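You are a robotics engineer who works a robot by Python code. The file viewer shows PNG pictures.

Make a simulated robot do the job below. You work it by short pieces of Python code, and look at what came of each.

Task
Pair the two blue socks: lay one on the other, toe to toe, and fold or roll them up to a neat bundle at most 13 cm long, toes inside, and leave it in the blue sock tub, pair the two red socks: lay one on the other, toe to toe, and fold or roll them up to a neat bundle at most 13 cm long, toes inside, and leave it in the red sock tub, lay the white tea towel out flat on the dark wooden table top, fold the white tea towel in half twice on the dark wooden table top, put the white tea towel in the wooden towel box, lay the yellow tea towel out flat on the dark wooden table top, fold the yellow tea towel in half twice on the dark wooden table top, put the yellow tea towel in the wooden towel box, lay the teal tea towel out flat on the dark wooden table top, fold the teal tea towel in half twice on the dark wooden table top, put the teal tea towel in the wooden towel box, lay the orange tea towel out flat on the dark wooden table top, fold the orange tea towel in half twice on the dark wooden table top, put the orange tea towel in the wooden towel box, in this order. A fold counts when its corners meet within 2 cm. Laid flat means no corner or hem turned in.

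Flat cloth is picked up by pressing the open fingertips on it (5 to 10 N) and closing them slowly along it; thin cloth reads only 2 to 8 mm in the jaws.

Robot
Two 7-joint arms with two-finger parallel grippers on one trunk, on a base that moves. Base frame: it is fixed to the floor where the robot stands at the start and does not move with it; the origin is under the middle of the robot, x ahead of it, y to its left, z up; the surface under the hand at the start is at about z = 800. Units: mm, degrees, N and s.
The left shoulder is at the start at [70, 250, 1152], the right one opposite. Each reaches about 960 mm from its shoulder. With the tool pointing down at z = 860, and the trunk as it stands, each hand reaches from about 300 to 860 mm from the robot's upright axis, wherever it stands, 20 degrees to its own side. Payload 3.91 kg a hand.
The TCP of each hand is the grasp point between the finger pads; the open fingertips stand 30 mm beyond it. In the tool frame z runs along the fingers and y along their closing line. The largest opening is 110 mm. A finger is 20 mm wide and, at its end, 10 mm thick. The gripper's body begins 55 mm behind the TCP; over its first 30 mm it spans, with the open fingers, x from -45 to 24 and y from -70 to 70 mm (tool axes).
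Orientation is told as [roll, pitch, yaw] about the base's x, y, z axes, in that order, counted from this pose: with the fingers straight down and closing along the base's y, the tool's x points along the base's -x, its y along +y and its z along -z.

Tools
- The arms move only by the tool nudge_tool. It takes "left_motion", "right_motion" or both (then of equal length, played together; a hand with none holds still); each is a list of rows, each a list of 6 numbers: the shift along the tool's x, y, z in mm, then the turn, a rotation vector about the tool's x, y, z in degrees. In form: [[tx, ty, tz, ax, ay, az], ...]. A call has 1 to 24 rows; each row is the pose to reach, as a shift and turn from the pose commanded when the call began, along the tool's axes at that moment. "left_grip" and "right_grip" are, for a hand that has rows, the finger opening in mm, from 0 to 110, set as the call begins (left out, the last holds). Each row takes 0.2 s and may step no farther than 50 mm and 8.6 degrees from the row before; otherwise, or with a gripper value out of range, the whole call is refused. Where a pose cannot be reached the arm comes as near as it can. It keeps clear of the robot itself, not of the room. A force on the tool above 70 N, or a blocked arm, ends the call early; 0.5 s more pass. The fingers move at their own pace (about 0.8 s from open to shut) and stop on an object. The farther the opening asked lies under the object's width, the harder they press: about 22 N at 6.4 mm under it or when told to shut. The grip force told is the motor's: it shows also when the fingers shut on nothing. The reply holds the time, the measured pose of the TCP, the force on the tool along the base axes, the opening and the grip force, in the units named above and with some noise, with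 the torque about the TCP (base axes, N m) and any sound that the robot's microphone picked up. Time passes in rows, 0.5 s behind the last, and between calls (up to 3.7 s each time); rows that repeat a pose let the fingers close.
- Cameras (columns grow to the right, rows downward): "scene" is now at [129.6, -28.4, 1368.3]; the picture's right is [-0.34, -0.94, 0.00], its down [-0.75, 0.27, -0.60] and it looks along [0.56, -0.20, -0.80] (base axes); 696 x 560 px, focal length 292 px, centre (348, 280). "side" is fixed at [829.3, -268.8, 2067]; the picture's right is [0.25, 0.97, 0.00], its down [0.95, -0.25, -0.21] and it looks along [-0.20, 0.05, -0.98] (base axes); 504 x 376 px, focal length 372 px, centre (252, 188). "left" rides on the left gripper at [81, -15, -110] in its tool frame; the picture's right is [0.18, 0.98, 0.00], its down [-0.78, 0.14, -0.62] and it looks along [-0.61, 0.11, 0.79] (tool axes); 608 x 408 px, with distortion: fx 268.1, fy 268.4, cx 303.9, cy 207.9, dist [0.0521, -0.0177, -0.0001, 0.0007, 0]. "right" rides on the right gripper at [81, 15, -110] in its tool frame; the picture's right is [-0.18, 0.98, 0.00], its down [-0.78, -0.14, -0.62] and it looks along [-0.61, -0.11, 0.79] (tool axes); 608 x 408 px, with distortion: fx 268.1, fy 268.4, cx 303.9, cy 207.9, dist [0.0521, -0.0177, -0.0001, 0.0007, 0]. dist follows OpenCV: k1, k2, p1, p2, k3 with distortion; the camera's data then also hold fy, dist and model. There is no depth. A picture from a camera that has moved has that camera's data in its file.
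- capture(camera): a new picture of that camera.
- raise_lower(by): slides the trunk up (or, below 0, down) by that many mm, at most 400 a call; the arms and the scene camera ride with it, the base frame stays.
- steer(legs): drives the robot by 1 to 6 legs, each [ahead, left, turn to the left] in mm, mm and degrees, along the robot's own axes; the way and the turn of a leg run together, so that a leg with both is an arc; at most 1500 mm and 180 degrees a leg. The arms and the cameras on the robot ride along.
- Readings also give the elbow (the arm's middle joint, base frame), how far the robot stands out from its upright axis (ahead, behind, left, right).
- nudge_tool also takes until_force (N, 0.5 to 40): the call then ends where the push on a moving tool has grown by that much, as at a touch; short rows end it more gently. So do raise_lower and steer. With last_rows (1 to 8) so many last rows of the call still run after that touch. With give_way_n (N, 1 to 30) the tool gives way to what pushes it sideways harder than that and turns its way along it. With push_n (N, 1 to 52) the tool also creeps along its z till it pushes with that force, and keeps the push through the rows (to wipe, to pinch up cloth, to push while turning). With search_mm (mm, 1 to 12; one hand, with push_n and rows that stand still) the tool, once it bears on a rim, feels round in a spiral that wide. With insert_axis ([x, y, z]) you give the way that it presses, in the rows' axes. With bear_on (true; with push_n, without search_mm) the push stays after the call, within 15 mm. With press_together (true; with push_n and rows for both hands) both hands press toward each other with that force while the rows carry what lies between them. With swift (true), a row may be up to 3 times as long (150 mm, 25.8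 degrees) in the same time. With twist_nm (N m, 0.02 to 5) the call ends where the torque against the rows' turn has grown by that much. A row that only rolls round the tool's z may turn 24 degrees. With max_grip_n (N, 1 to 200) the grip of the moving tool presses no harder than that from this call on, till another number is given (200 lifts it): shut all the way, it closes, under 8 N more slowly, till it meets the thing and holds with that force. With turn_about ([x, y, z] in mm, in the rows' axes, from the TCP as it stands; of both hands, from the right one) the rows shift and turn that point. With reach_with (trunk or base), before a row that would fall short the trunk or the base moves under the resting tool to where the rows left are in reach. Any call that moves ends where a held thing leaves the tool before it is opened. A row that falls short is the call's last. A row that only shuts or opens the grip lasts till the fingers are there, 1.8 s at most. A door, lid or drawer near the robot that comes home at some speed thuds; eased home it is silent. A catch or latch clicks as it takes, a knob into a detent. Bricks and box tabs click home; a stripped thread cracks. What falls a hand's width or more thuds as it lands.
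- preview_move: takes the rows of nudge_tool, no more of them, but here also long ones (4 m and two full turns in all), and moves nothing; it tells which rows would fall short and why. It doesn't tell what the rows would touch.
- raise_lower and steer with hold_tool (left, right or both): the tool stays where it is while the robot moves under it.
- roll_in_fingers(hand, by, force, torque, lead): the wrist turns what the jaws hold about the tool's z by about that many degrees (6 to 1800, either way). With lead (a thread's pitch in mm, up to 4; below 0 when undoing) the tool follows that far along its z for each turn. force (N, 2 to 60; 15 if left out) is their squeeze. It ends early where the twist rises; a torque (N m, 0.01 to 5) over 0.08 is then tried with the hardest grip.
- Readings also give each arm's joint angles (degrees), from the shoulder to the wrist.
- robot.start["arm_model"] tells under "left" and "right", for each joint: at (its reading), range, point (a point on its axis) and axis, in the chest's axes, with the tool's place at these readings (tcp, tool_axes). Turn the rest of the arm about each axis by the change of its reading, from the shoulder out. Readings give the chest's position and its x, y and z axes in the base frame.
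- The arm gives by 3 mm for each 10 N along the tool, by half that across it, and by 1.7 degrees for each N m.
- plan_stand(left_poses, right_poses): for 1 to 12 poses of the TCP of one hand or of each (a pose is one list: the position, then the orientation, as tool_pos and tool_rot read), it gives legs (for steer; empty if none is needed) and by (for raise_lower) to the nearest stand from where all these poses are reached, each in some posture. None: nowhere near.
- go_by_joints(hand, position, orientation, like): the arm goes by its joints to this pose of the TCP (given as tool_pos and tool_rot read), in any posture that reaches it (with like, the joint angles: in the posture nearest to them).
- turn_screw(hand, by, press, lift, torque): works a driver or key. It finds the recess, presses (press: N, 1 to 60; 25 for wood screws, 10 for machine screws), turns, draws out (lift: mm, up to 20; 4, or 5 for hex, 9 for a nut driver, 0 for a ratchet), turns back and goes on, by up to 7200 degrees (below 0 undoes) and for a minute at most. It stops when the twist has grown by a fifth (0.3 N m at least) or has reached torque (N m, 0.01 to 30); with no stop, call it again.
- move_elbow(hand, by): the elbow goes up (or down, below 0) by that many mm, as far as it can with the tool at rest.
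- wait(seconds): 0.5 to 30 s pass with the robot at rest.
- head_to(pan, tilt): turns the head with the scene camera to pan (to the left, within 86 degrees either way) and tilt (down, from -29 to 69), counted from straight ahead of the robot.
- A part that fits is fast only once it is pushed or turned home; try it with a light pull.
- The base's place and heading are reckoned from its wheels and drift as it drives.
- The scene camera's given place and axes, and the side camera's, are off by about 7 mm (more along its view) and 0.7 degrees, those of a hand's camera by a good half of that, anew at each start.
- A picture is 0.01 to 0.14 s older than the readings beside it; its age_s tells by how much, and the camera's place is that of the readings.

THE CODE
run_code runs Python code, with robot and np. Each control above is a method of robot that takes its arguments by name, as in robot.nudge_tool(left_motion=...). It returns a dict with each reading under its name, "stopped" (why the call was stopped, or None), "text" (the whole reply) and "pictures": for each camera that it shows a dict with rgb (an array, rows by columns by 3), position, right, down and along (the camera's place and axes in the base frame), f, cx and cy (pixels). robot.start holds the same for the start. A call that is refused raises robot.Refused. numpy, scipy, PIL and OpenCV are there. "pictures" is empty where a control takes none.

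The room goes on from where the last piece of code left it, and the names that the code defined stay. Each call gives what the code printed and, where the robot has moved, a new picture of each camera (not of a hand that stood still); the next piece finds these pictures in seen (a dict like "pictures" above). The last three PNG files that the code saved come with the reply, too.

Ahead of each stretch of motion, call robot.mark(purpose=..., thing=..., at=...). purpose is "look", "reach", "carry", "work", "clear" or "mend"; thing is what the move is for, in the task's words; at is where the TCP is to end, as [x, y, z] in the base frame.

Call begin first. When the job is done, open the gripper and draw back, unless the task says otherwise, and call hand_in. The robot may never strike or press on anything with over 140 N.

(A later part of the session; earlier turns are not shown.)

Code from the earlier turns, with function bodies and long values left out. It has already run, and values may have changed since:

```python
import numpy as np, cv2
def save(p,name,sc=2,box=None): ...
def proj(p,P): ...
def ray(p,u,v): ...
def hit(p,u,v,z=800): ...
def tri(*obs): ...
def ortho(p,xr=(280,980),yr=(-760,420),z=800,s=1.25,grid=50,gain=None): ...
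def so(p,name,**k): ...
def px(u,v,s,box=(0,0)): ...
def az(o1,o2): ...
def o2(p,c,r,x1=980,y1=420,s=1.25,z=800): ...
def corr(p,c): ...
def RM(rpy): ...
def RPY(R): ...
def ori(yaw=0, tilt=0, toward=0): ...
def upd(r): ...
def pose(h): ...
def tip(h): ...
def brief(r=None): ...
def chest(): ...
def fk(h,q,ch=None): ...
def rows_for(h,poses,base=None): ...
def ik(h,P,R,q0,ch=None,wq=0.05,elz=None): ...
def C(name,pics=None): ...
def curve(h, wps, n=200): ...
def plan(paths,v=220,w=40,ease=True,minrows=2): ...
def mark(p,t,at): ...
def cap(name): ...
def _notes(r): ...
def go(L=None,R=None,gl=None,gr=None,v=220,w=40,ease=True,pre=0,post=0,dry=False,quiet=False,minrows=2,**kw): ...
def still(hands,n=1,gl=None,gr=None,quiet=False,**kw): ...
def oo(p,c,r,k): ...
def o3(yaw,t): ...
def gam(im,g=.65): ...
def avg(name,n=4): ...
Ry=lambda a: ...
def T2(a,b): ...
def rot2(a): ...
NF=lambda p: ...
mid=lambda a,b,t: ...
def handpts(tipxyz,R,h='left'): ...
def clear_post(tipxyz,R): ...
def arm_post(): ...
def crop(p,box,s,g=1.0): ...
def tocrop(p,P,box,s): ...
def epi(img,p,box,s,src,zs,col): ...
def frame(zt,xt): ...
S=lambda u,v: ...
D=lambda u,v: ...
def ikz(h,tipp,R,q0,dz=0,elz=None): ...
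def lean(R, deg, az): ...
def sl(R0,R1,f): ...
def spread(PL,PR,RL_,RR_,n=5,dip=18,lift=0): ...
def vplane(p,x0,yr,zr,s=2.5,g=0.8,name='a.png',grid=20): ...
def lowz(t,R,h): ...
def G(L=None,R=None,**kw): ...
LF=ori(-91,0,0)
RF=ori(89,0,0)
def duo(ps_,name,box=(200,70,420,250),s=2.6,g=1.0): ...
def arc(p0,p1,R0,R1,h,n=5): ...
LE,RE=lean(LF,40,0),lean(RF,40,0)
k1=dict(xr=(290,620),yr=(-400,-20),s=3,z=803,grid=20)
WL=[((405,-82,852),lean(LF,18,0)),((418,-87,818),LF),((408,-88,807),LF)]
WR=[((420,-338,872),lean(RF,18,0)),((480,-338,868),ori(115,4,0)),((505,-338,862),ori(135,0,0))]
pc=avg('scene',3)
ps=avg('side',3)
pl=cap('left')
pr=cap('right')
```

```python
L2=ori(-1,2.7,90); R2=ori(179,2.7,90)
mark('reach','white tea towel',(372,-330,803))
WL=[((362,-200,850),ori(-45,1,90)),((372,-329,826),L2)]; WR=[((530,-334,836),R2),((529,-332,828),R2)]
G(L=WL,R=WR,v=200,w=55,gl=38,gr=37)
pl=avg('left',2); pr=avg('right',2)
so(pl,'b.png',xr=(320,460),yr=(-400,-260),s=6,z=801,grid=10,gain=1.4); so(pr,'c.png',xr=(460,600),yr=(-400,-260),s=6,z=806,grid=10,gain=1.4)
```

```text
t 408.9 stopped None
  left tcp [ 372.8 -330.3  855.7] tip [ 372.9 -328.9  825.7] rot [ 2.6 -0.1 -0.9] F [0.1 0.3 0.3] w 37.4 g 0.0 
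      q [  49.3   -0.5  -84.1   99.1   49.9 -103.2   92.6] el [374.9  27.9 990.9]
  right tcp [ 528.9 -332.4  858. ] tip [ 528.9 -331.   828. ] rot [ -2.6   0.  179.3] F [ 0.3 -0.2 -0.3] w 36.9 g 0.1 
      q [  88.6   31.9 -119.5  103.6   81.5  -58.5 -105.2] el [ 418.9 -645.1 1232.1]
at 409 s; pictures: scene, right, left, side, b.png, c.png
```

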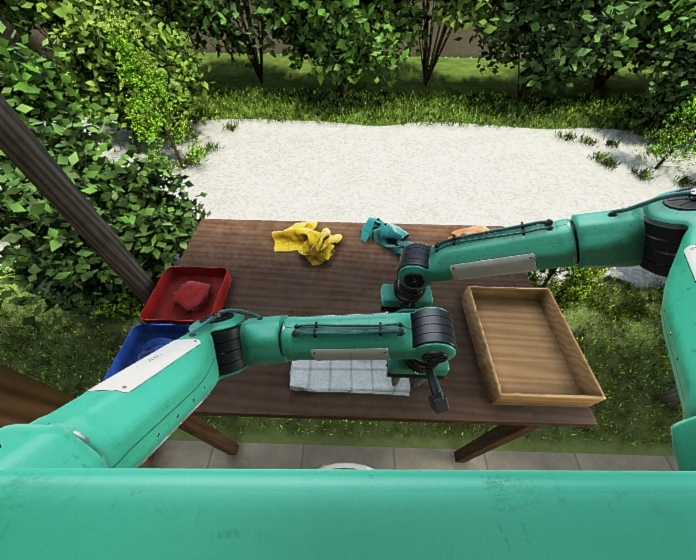

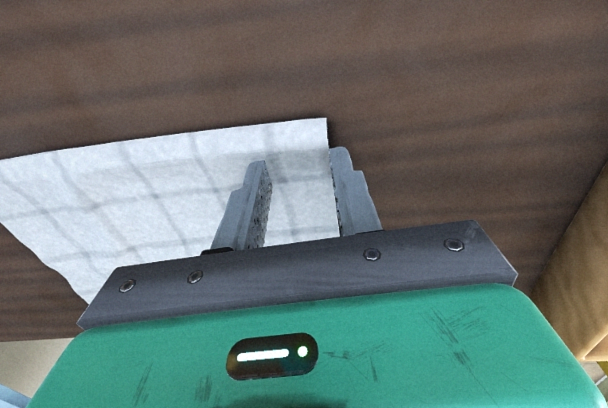

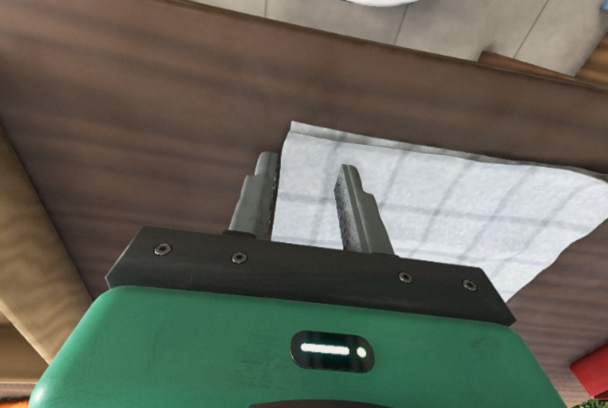

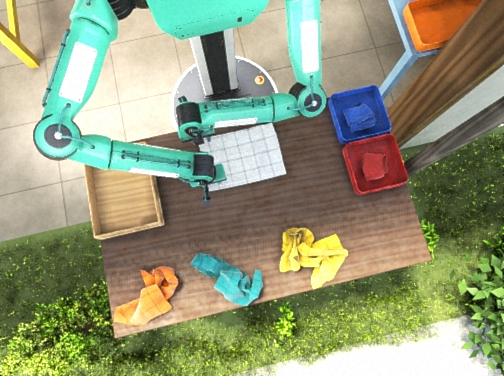

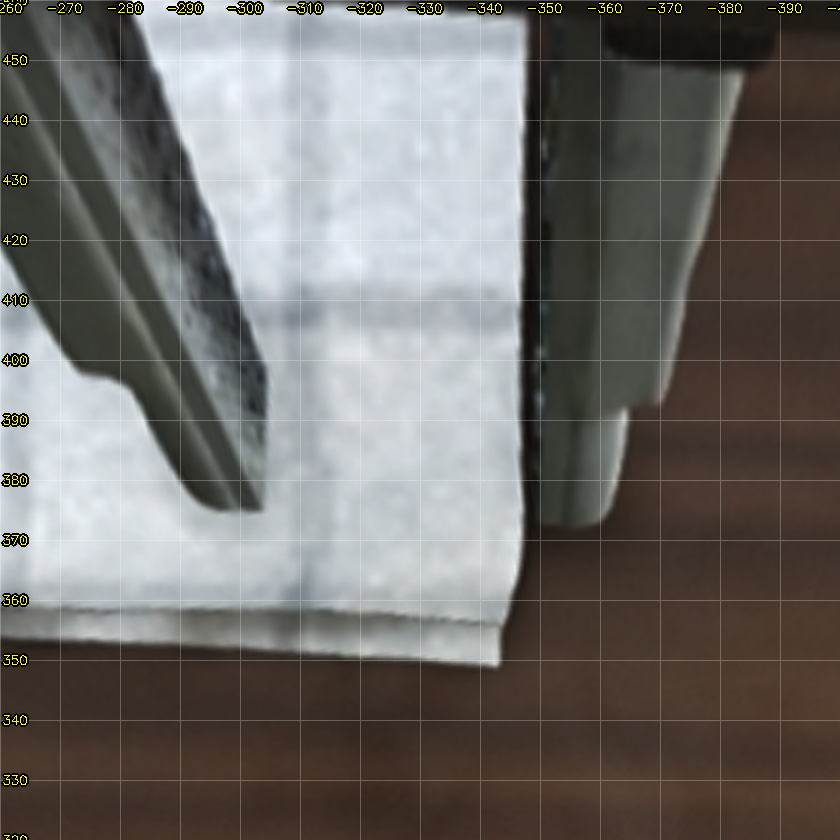

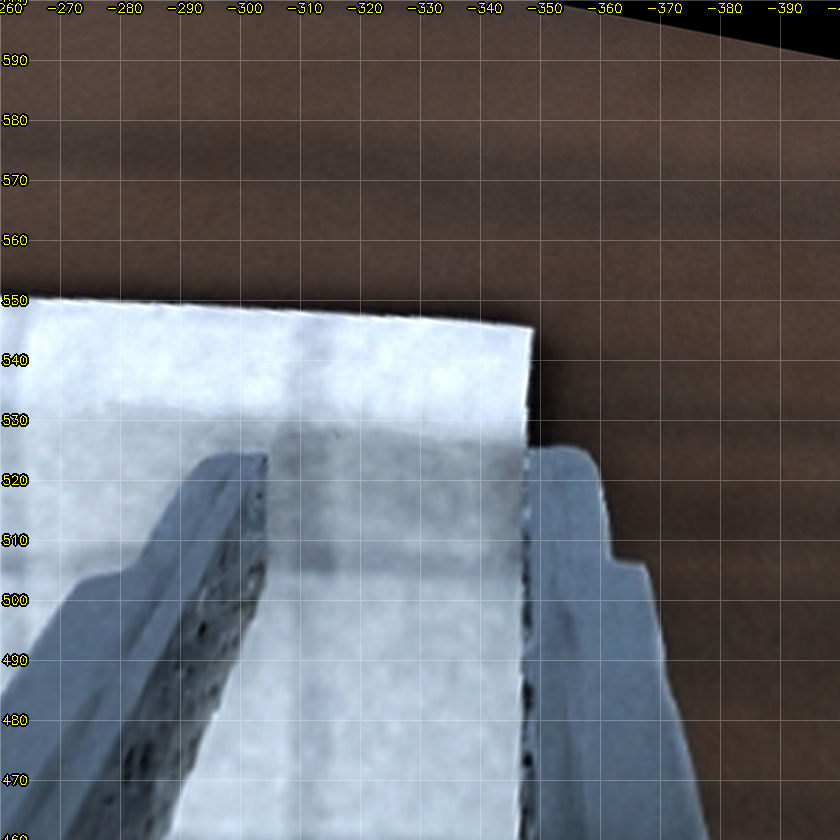

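```python
r=go(L=[((372,-330.3,797),L2)],R=[((528,-335,801),R2)],v=40,ease=False,until_force=2.5,quiet=True)
still(['left','right'],3,push_n=6)
p1=cap('left'); p2=cap('right'); duo([p1,p2],'a.png')
```

```text
NOTE ["stopped in row 4 (right hand): the force on the tool changed by as much as was asked; the commanded pose now lies on the row's line, as far along as the tool got"]
t 411.6 stopped None
  left tcp [ 371.3 -331.3  828.6] tip [ 371.4 -329.9  798.6] rot [ 2.7 -0.1 -0.9] F [-0.4  0.6  7.3] w 37.7 g 0.2 
      q [  47.7   -0.3  -85.6   96.6   47.9 -100.5   91.2] el [367.1  29.1 983.2]
  right tcp [ 527.9 -335.7  835.6] tip [ 527.9 -334.3  805.6] rot [ -2.6   0.  178.7] F [-0.2 -1.7  6.7] w 36.9 g 0.0 
      q [  86.2   31.6 -119.9  101.8   79.6  -57.2 -105. ] el [ 418.9 -642.8 1217.2]
at 412 s; pictures: scene, right, left, side, a.png
```

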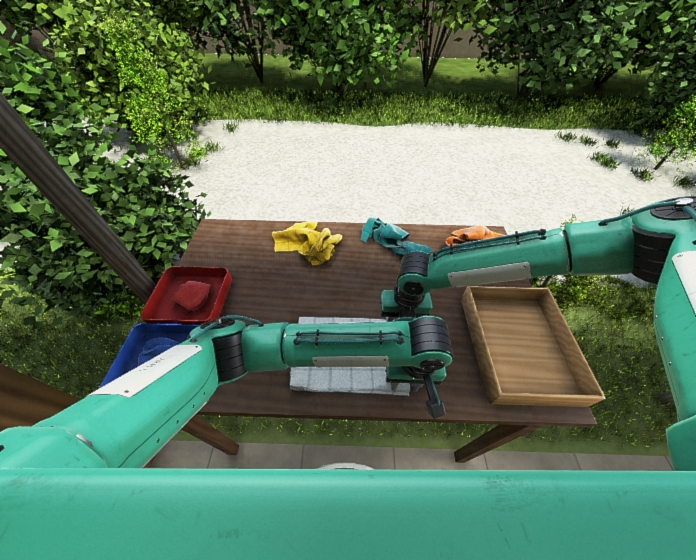

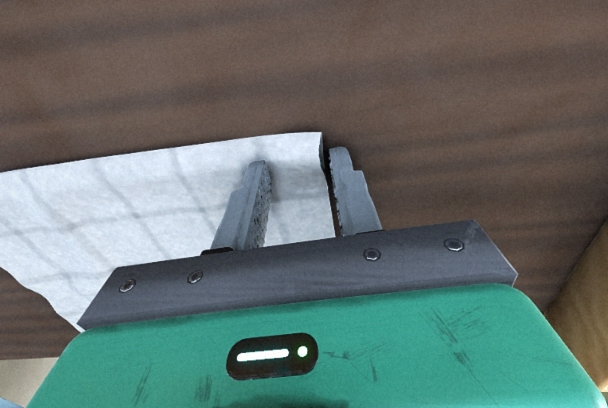

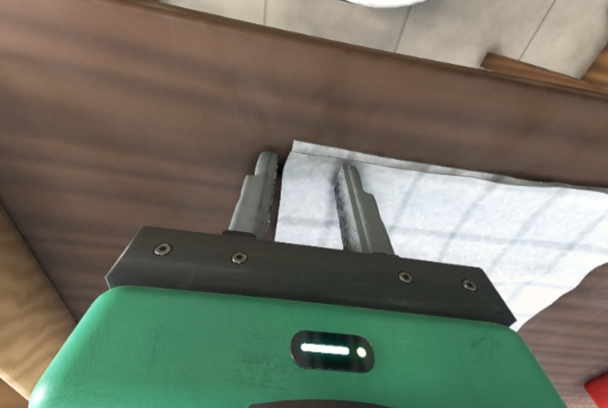

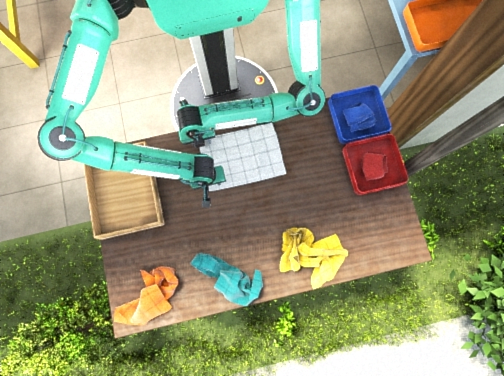

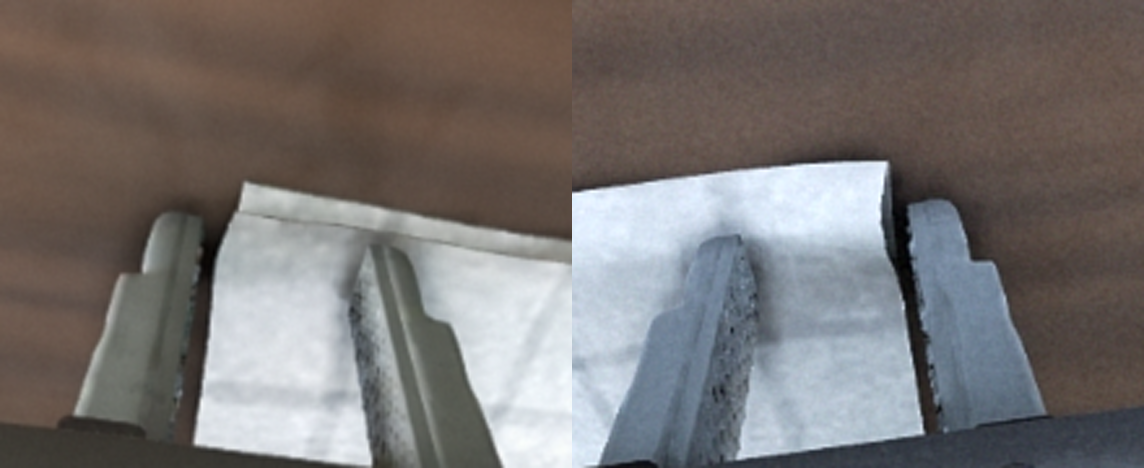

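```python
still(['left','right'],5,gl=0,gr=0,push_n=6)
p1=cap('left'); p2=cap('right'); duo([p1,p2],'a.png')
pc=avg('scene',2); ps=avg('side',2); so(ps,'b.png',gain=1.6,**k1)
```

```text
t 413.2 stopped None
  left tcp [ 372.1 -331.5  829.6] tip [ 372.2 -330.   799.6] rot [ 2.8 -0.1 -1. ] F [0.9 0.6 5. ] w 2.6 g 21.8 
      q [  47.7   -0.4  -85.5   96.6   47.9 -100.8   91.2] el [368.   28.2 983. ]
  right tcp [ 527.7 -334.8  836.3] tip [ 527.7 -333.2  806.3] rot [ -3.    0.  178.8] F [-0.7  0.6  7.1] w 10.9 g 22.9 
      q [  86.1   31.7 -119.7  102.    79.7  -57.  -105.1] el [ 417.8 -644.1 1217. ]
at 413 s; pictures: scene, right, left, side, a.png, b.png
```

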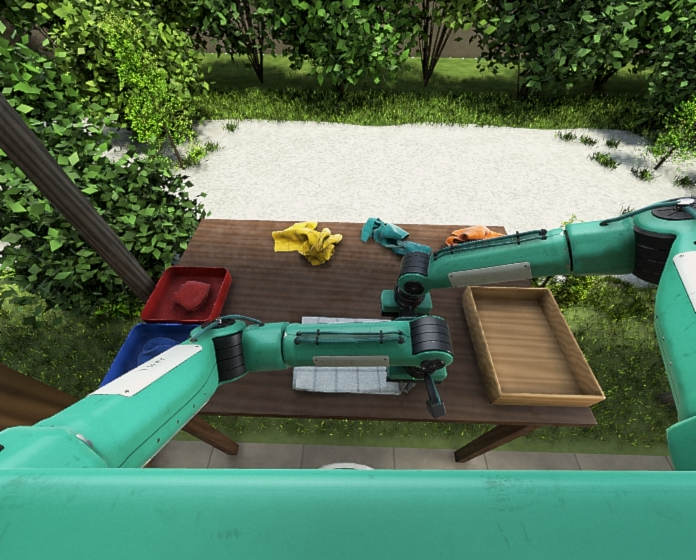

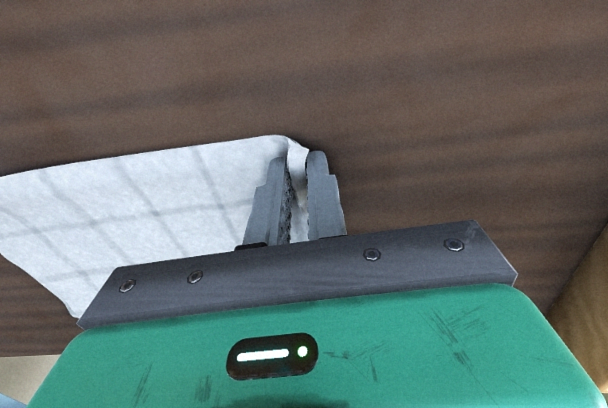

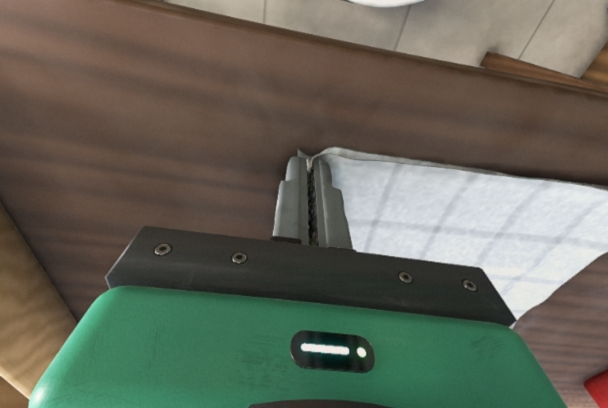

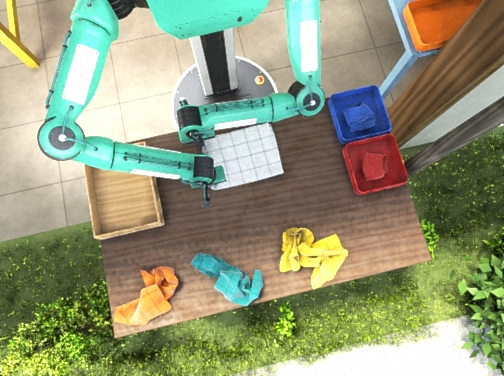

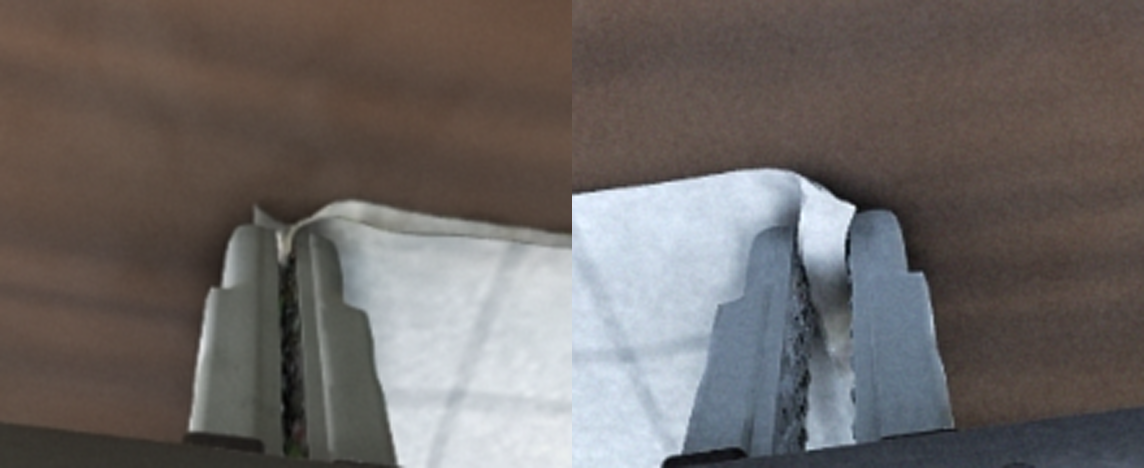

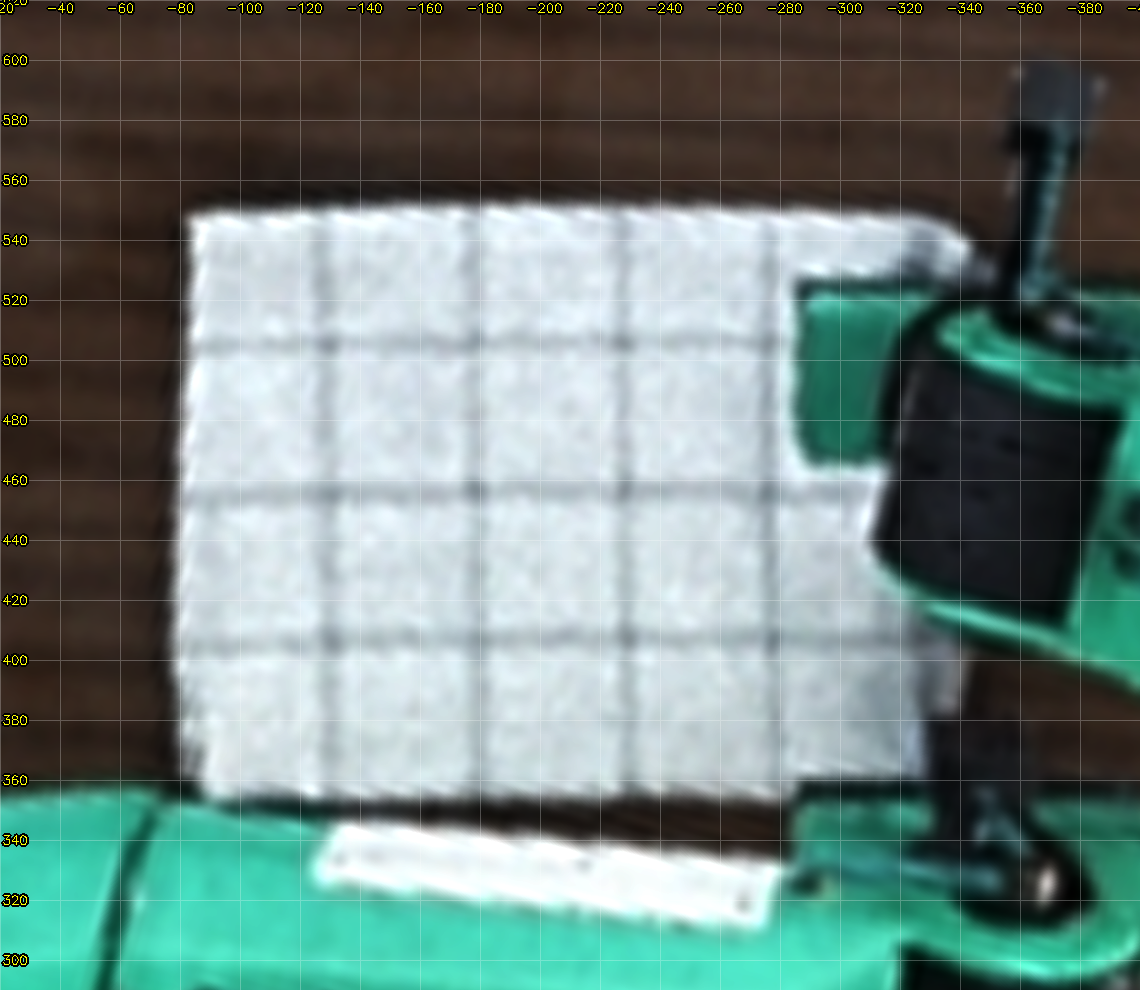

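```python
pl=avg('left',6); pr=avg('right',6); pc=avg('scene',4)
save(gam(pl['rgb'],0.9),'a.png',10,(265,125,385,215)); save(gam(pr['rgb'],1.2),'b.png',8,(230,115,360,250)); so(pc,'c.png',**k1)
```

```text
at 413 s; pictures: a.png, b.png, c.png
```

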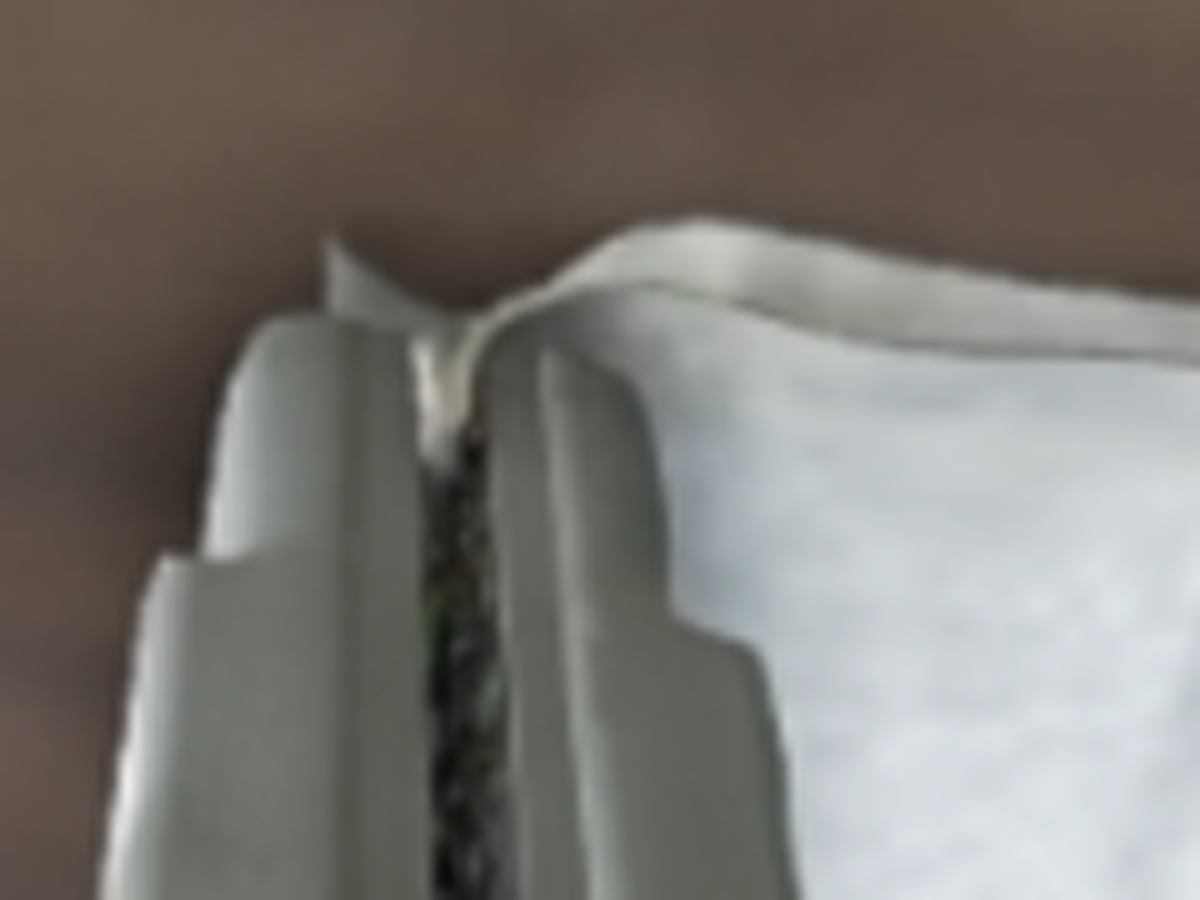

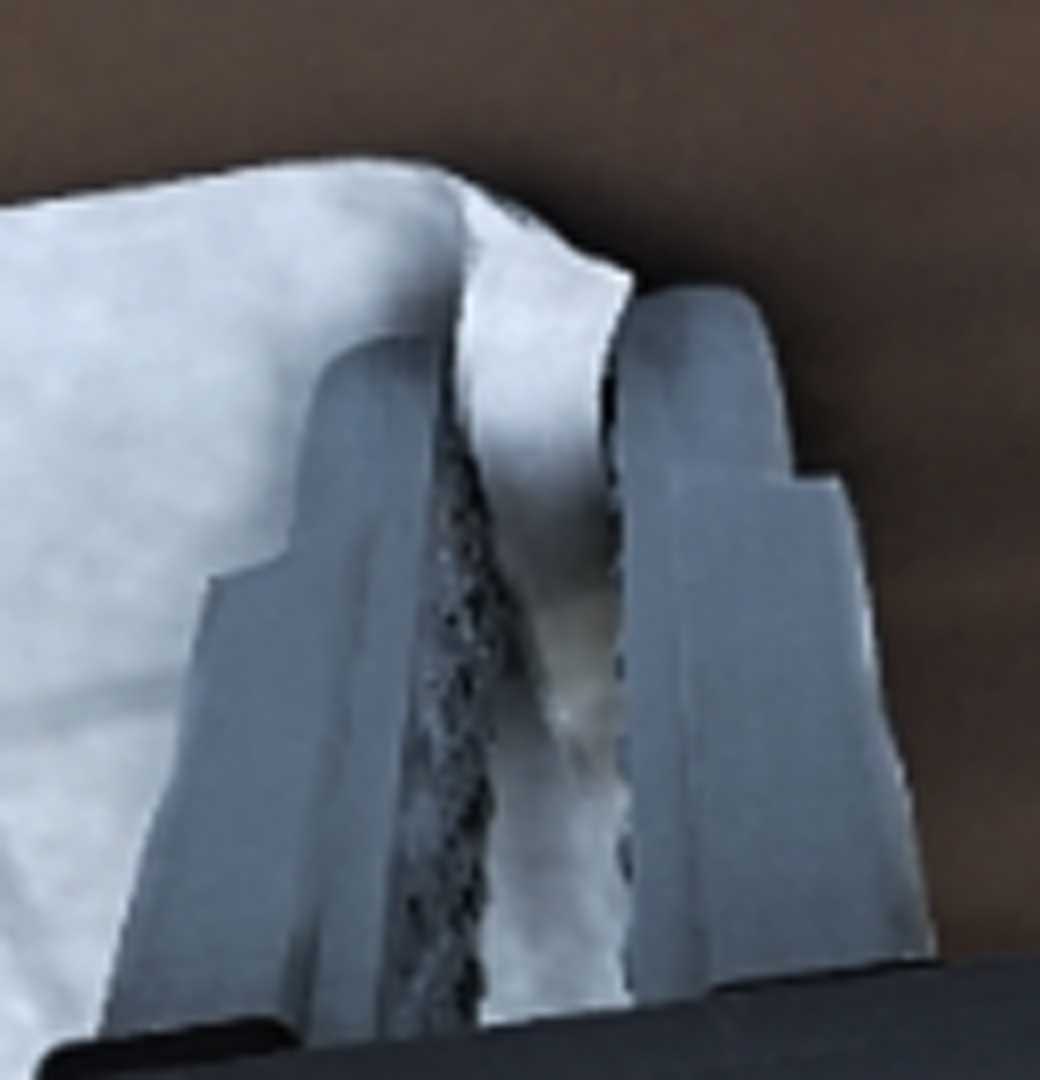

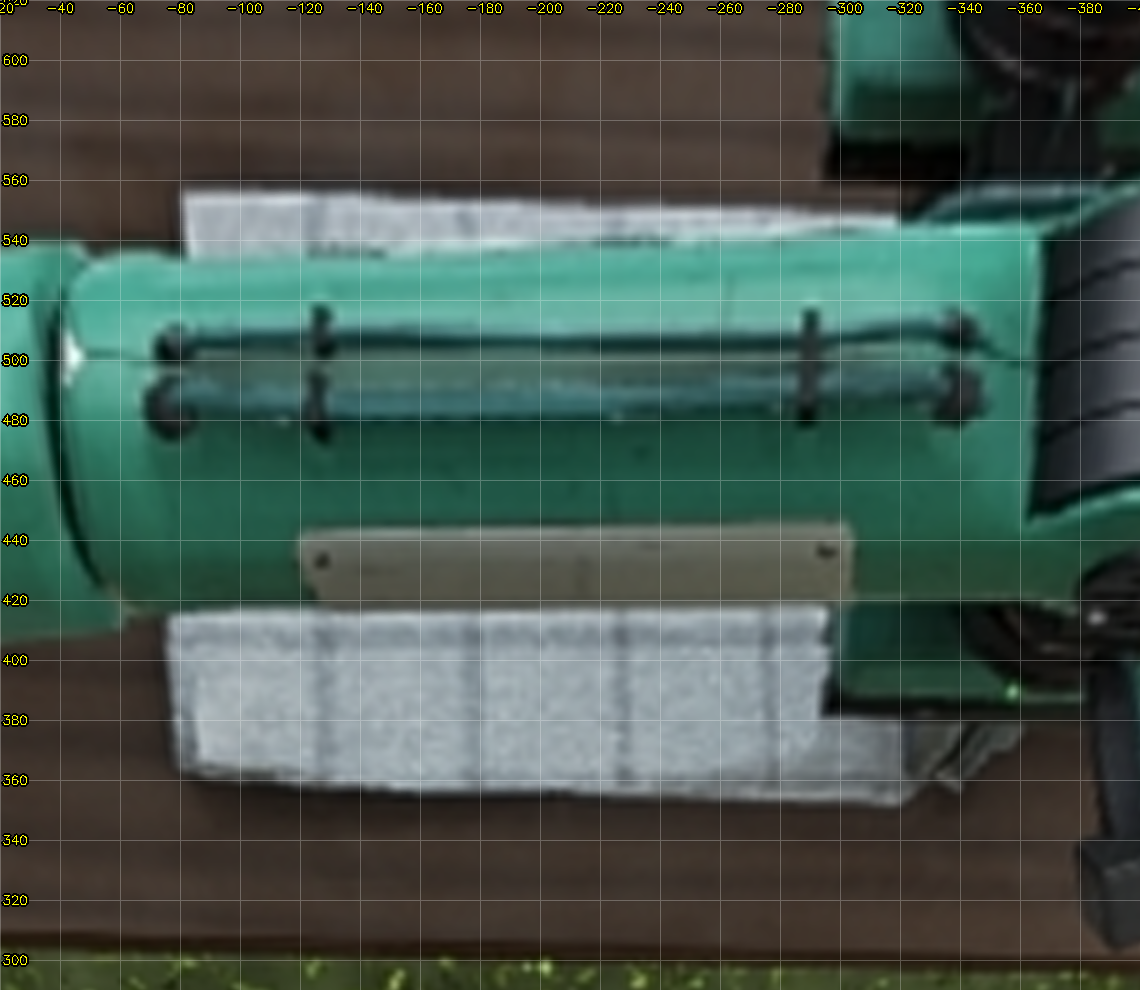

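```python
import inspect
for h in ['left','right']:
    print(h, tip(h).round(1), pose(h)[1].round(2).tolist())
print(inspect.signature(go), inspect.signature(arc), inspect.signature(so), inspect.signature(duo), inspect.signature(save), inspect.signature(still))
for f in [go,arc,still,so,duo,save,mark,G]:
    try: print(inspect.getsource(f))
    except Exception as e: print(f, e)
```

```text
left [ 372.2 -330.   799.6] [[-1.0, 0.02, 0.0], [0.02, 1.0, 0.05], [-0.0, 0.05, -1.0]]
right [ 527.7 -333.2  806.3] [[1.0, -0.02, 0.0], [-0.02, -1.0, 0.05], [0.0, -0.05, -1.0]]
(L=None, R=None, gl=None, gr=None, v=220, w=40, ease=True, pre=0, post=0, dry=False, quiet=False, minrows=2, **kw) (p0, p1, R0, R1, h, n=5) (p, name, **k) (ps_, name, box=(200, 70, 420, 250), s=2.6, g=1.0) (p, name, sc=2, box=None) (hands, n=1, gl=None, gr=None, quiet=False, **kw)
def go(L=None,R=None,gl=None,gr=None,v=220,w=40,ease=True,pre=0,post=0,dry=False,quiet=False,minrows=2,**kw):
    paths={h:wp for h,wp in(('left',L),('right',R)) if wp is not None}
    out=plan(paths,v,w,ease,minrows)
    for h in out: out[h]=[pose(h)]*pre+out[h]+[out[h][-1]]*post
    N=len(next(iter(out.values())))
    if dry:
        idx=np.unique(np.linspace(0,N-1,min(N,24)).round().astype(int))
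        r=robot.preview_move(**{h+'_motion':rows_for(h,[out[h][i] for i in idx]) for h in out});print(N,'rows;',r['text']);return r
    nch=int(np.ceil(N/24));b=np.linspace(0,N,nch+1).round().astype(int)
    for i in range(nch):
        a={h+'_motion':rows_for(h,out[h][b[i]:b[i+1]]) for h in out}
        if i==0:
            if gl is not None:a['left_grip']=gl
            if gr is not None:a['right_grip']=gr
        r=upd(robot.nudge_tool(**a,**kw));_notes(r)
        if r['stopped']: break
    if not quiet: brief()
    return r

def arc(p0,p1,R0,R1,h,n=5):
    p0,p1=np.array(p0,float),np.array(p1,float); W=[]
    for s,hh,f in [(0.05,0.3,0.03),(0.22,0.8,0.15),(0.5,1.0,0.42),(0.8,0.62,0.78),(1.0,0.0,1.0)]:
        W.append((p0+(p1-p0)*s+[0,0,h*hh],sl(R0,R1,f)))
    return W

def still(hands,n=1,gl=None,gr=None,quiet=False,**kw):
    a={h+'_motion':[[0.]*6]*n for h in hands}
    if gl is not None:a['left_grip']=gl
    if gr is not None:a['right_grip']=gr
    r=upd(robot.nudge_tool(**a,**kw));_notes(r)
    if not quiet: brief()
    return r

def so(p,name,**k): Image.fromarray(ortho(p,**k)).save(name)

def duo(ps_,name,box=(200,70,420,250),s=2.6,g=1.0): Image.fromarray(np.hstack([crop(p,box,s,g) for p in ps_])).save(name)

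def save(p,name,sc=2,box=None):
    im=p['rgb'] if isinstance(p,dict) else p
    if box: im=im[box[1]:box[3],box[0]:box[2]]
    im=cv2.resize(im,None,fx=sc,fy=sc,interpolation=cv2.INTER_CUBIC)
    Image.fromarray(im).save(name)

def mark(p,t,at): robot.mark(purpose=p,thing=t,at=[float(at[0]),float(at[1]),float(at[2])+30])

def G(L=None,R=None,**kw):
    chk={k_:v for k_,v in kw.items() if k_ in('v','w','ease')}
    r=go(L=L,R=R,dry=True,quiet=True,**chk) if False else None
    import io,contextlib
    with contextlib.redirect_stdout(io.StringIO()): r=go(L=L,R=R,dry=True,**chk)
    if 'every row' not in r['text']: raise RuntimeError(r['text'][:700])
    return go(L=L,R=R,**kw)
at 413 s; pictures: none, as the robot has not moved
```

```python
ps=avg('scene',3); pl=avg('left',2); pr=avg('right',2)
so(ps,'a.png',xr=(290,640),yr=(-420,0),z=801,s=2.4,grid=50)
duo([pl,pr],'b.png')
save(ps,'c.png',2)
```

```text
at 413 s; pictures: a.png, b.png, c.png
```

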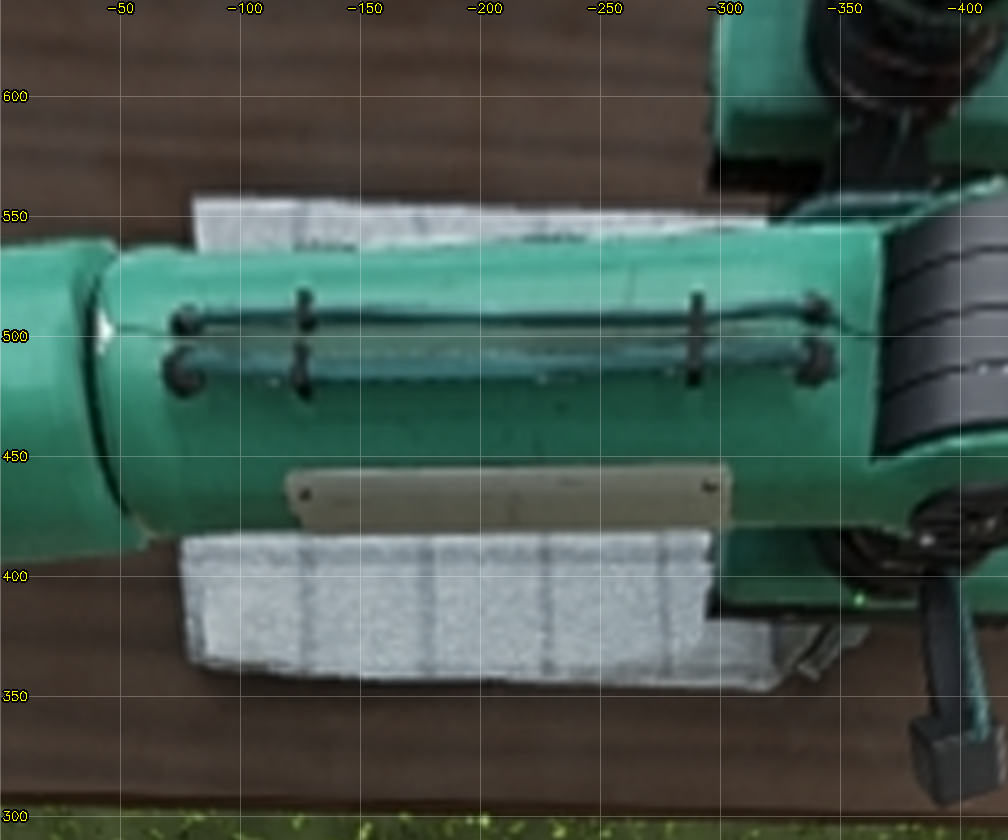

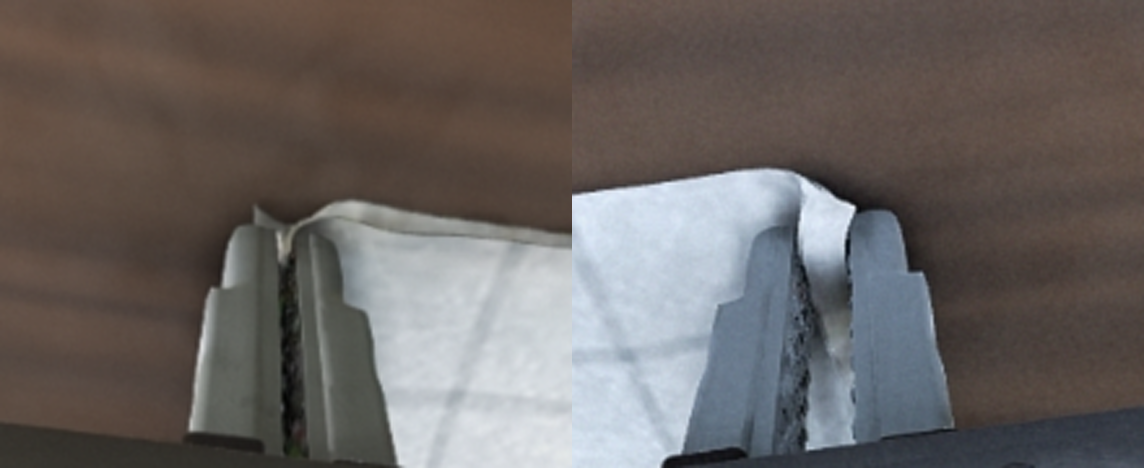

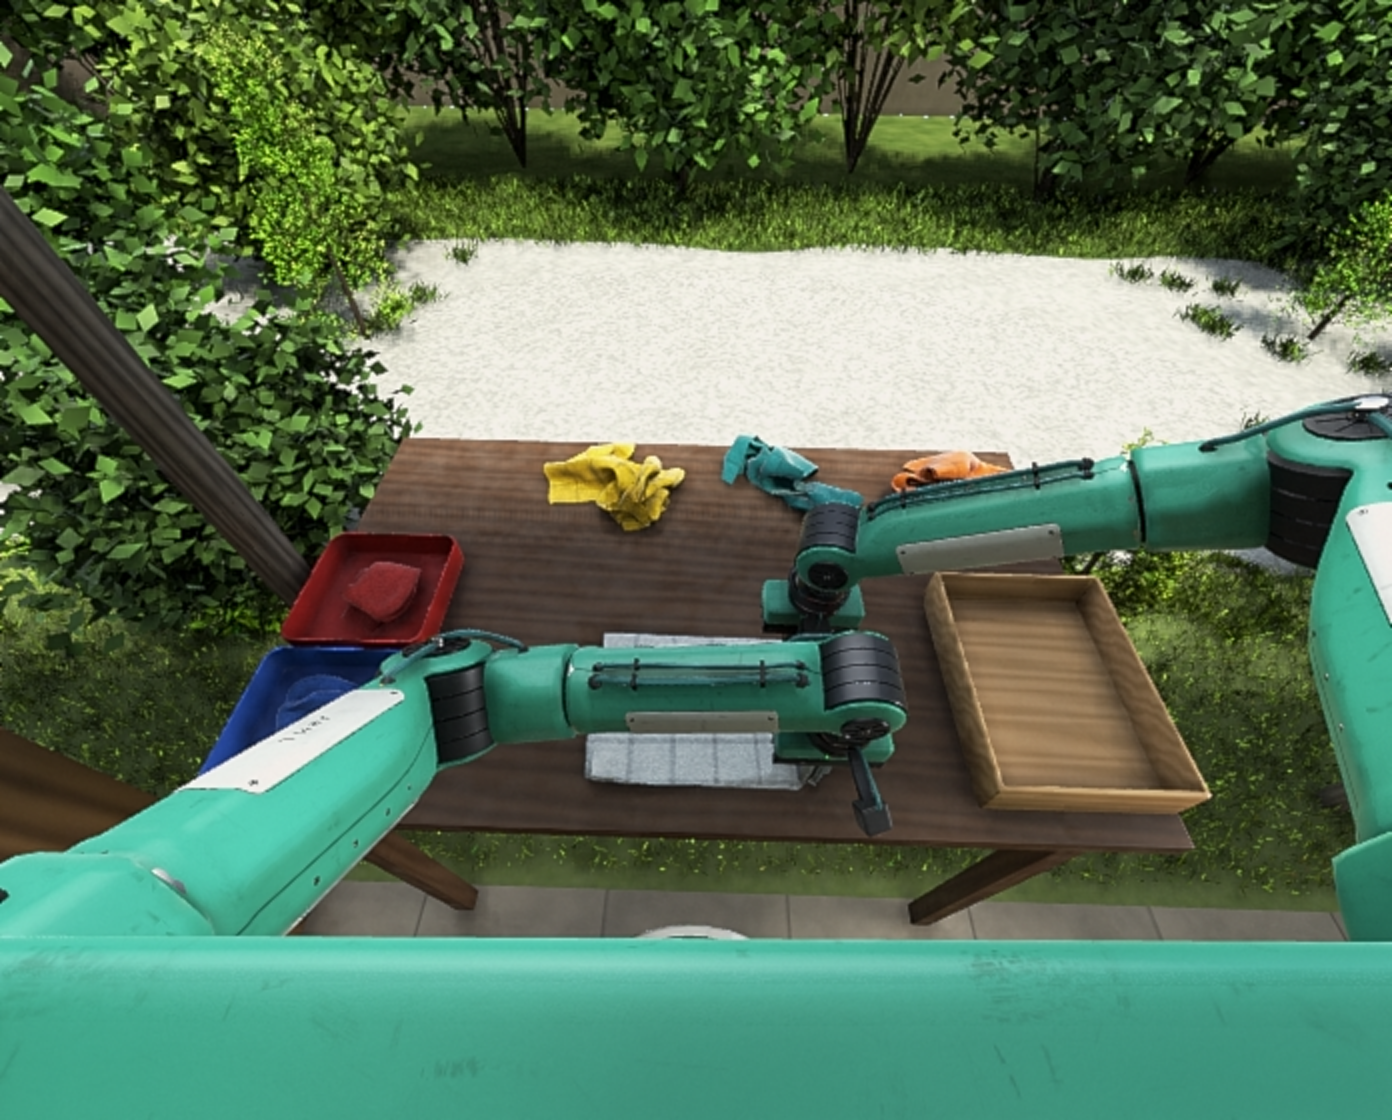

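```python
tl,tr=tip('left'),tip('right')
mark('work','white tea towel',(372,-108,820))
r=G(L=[(tl+[0,6,26],None)],R=[(tr+[0,6,26],None)],v=80)
pl=avg('left',2); pr=avg('right',2); ps=avg('scene',2)
duo([pl,pr],'b.png',box=(150,30,470,250),s=2)
save(ps,'c.png',5,box=(340,340,470,430))
```

```text
t 414.3 stopped None
  left tcp [ 372.2 -325.   853.3] tip [ 372.2 -323.5  823.3] rot [ 2.8  0.  -0.9] F [0.2 0.2 0.1] w 2.6 g 21.8 
      q [  48.7    0.2  -83.8   99.7   49.4 -103.6   92.2] el [373.   32.9 988.1]
  right tcp [ 528.  -330.2  859.8] tip [ 528.  -328.8  829.8] rot [ -2.7  -0.1 178.8] F [ 0.1 -0.1 -0.3] w 10.9 g 21.9 
      q [  88.1   32.1 -118.5  103.8   81.2  -59.3 -104.6] el [ 418.2 -645.9 1229.1]
at 414 s; pictures: scene, right, left, side, b.png, c.png
```

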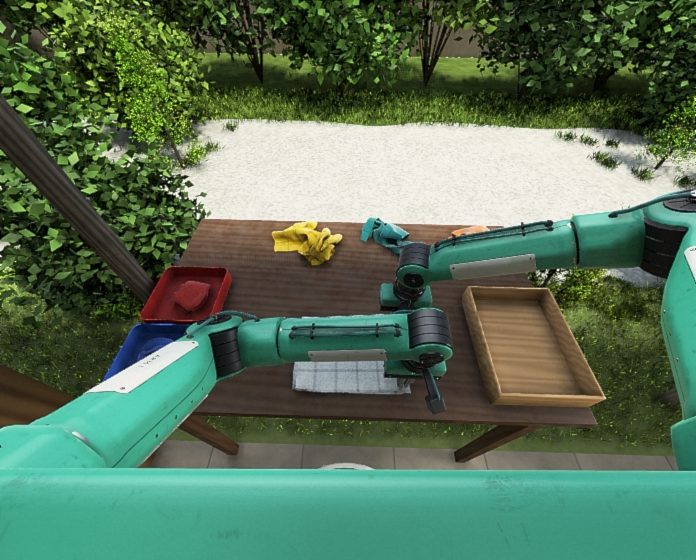

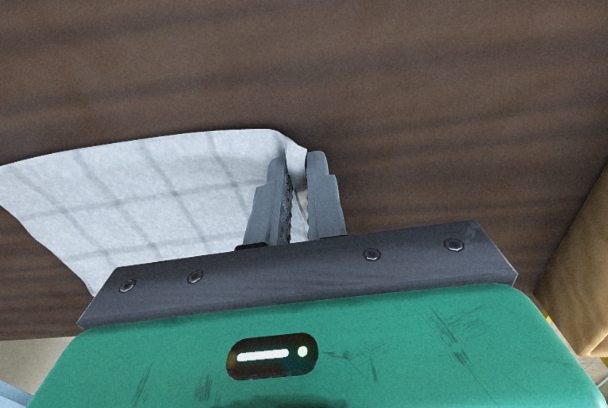

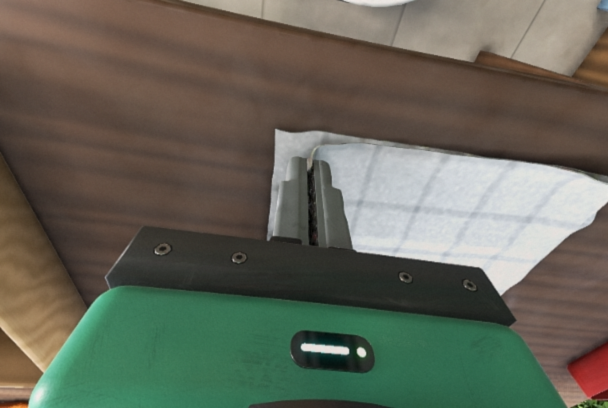

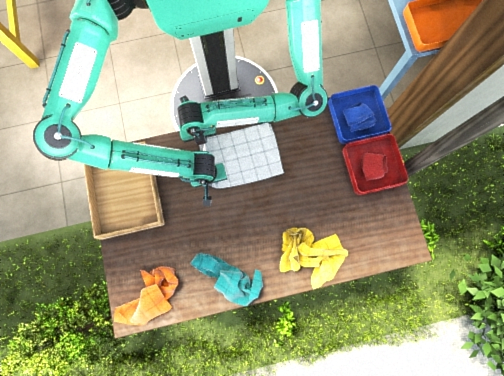

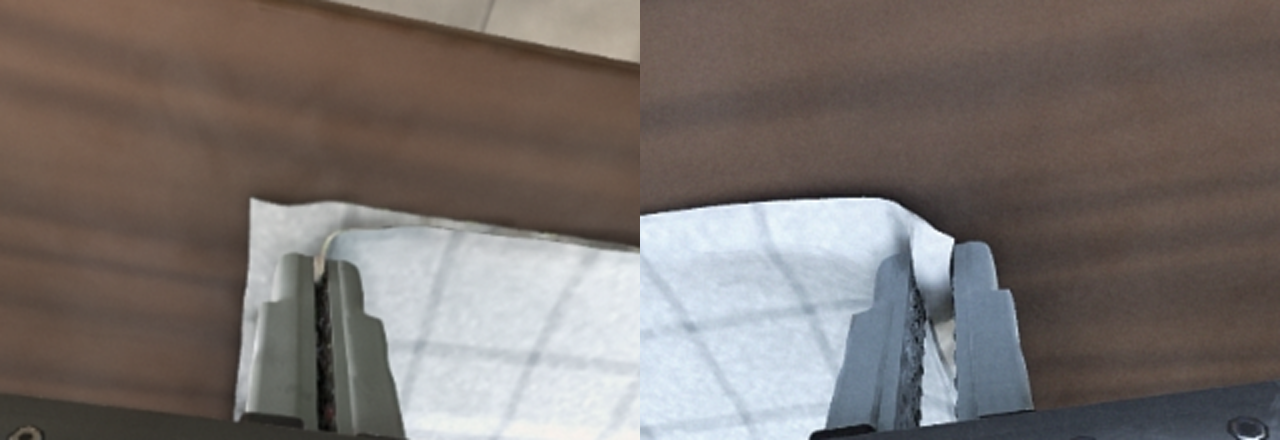

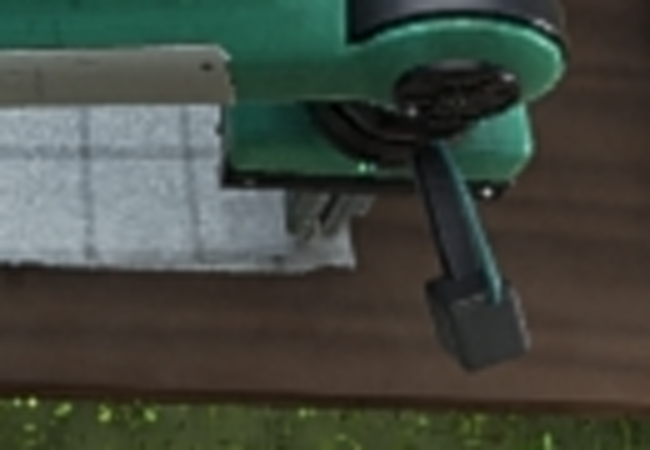

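```python
mark('mend','white tea towel',(372,-320,800))
L2b=ori(-1,1.3,90)
r=G(L=[((372,-322,811),L2b)],v=60,quiet=True)
r=still(['left'],1,gl=44)
pl=avg('left',3)
save(pl,'b.png',4,box=(200,80,440,240))
so(pl,'a.png',xr=(320,430),yr=(-380,-250),z=802,s=7,grid=10)
```

```text
t 416.1 stopped None
  left tcp [ 371.5 -322.6  841.4] tip [ 371.4 -321.9  811.4] rot [ 1.4  0.2 -1. ] F [0.1 0.3 0.2] w 44.2 g 0.1 
      q [  47.6    1.3  -84.1   99.7   48.4 -101.3   91.3] el [368.   40.9 981.9]
  right tcp [ 528.1 -330.1  859.8] tip [ 528.1 -328.6  829.8] rot [ -2.8   0.  178.8] F [ 0.5 -0.5 -0.4] w 10.9 g 22.5 
      q [  88.1   32.1 -118.5  103.8   81.1  -59.2 -104.6] el [ 418.2 -645.9 1229.1]
at 416 s; pictures: scene, left, side, b.png, a.png
```

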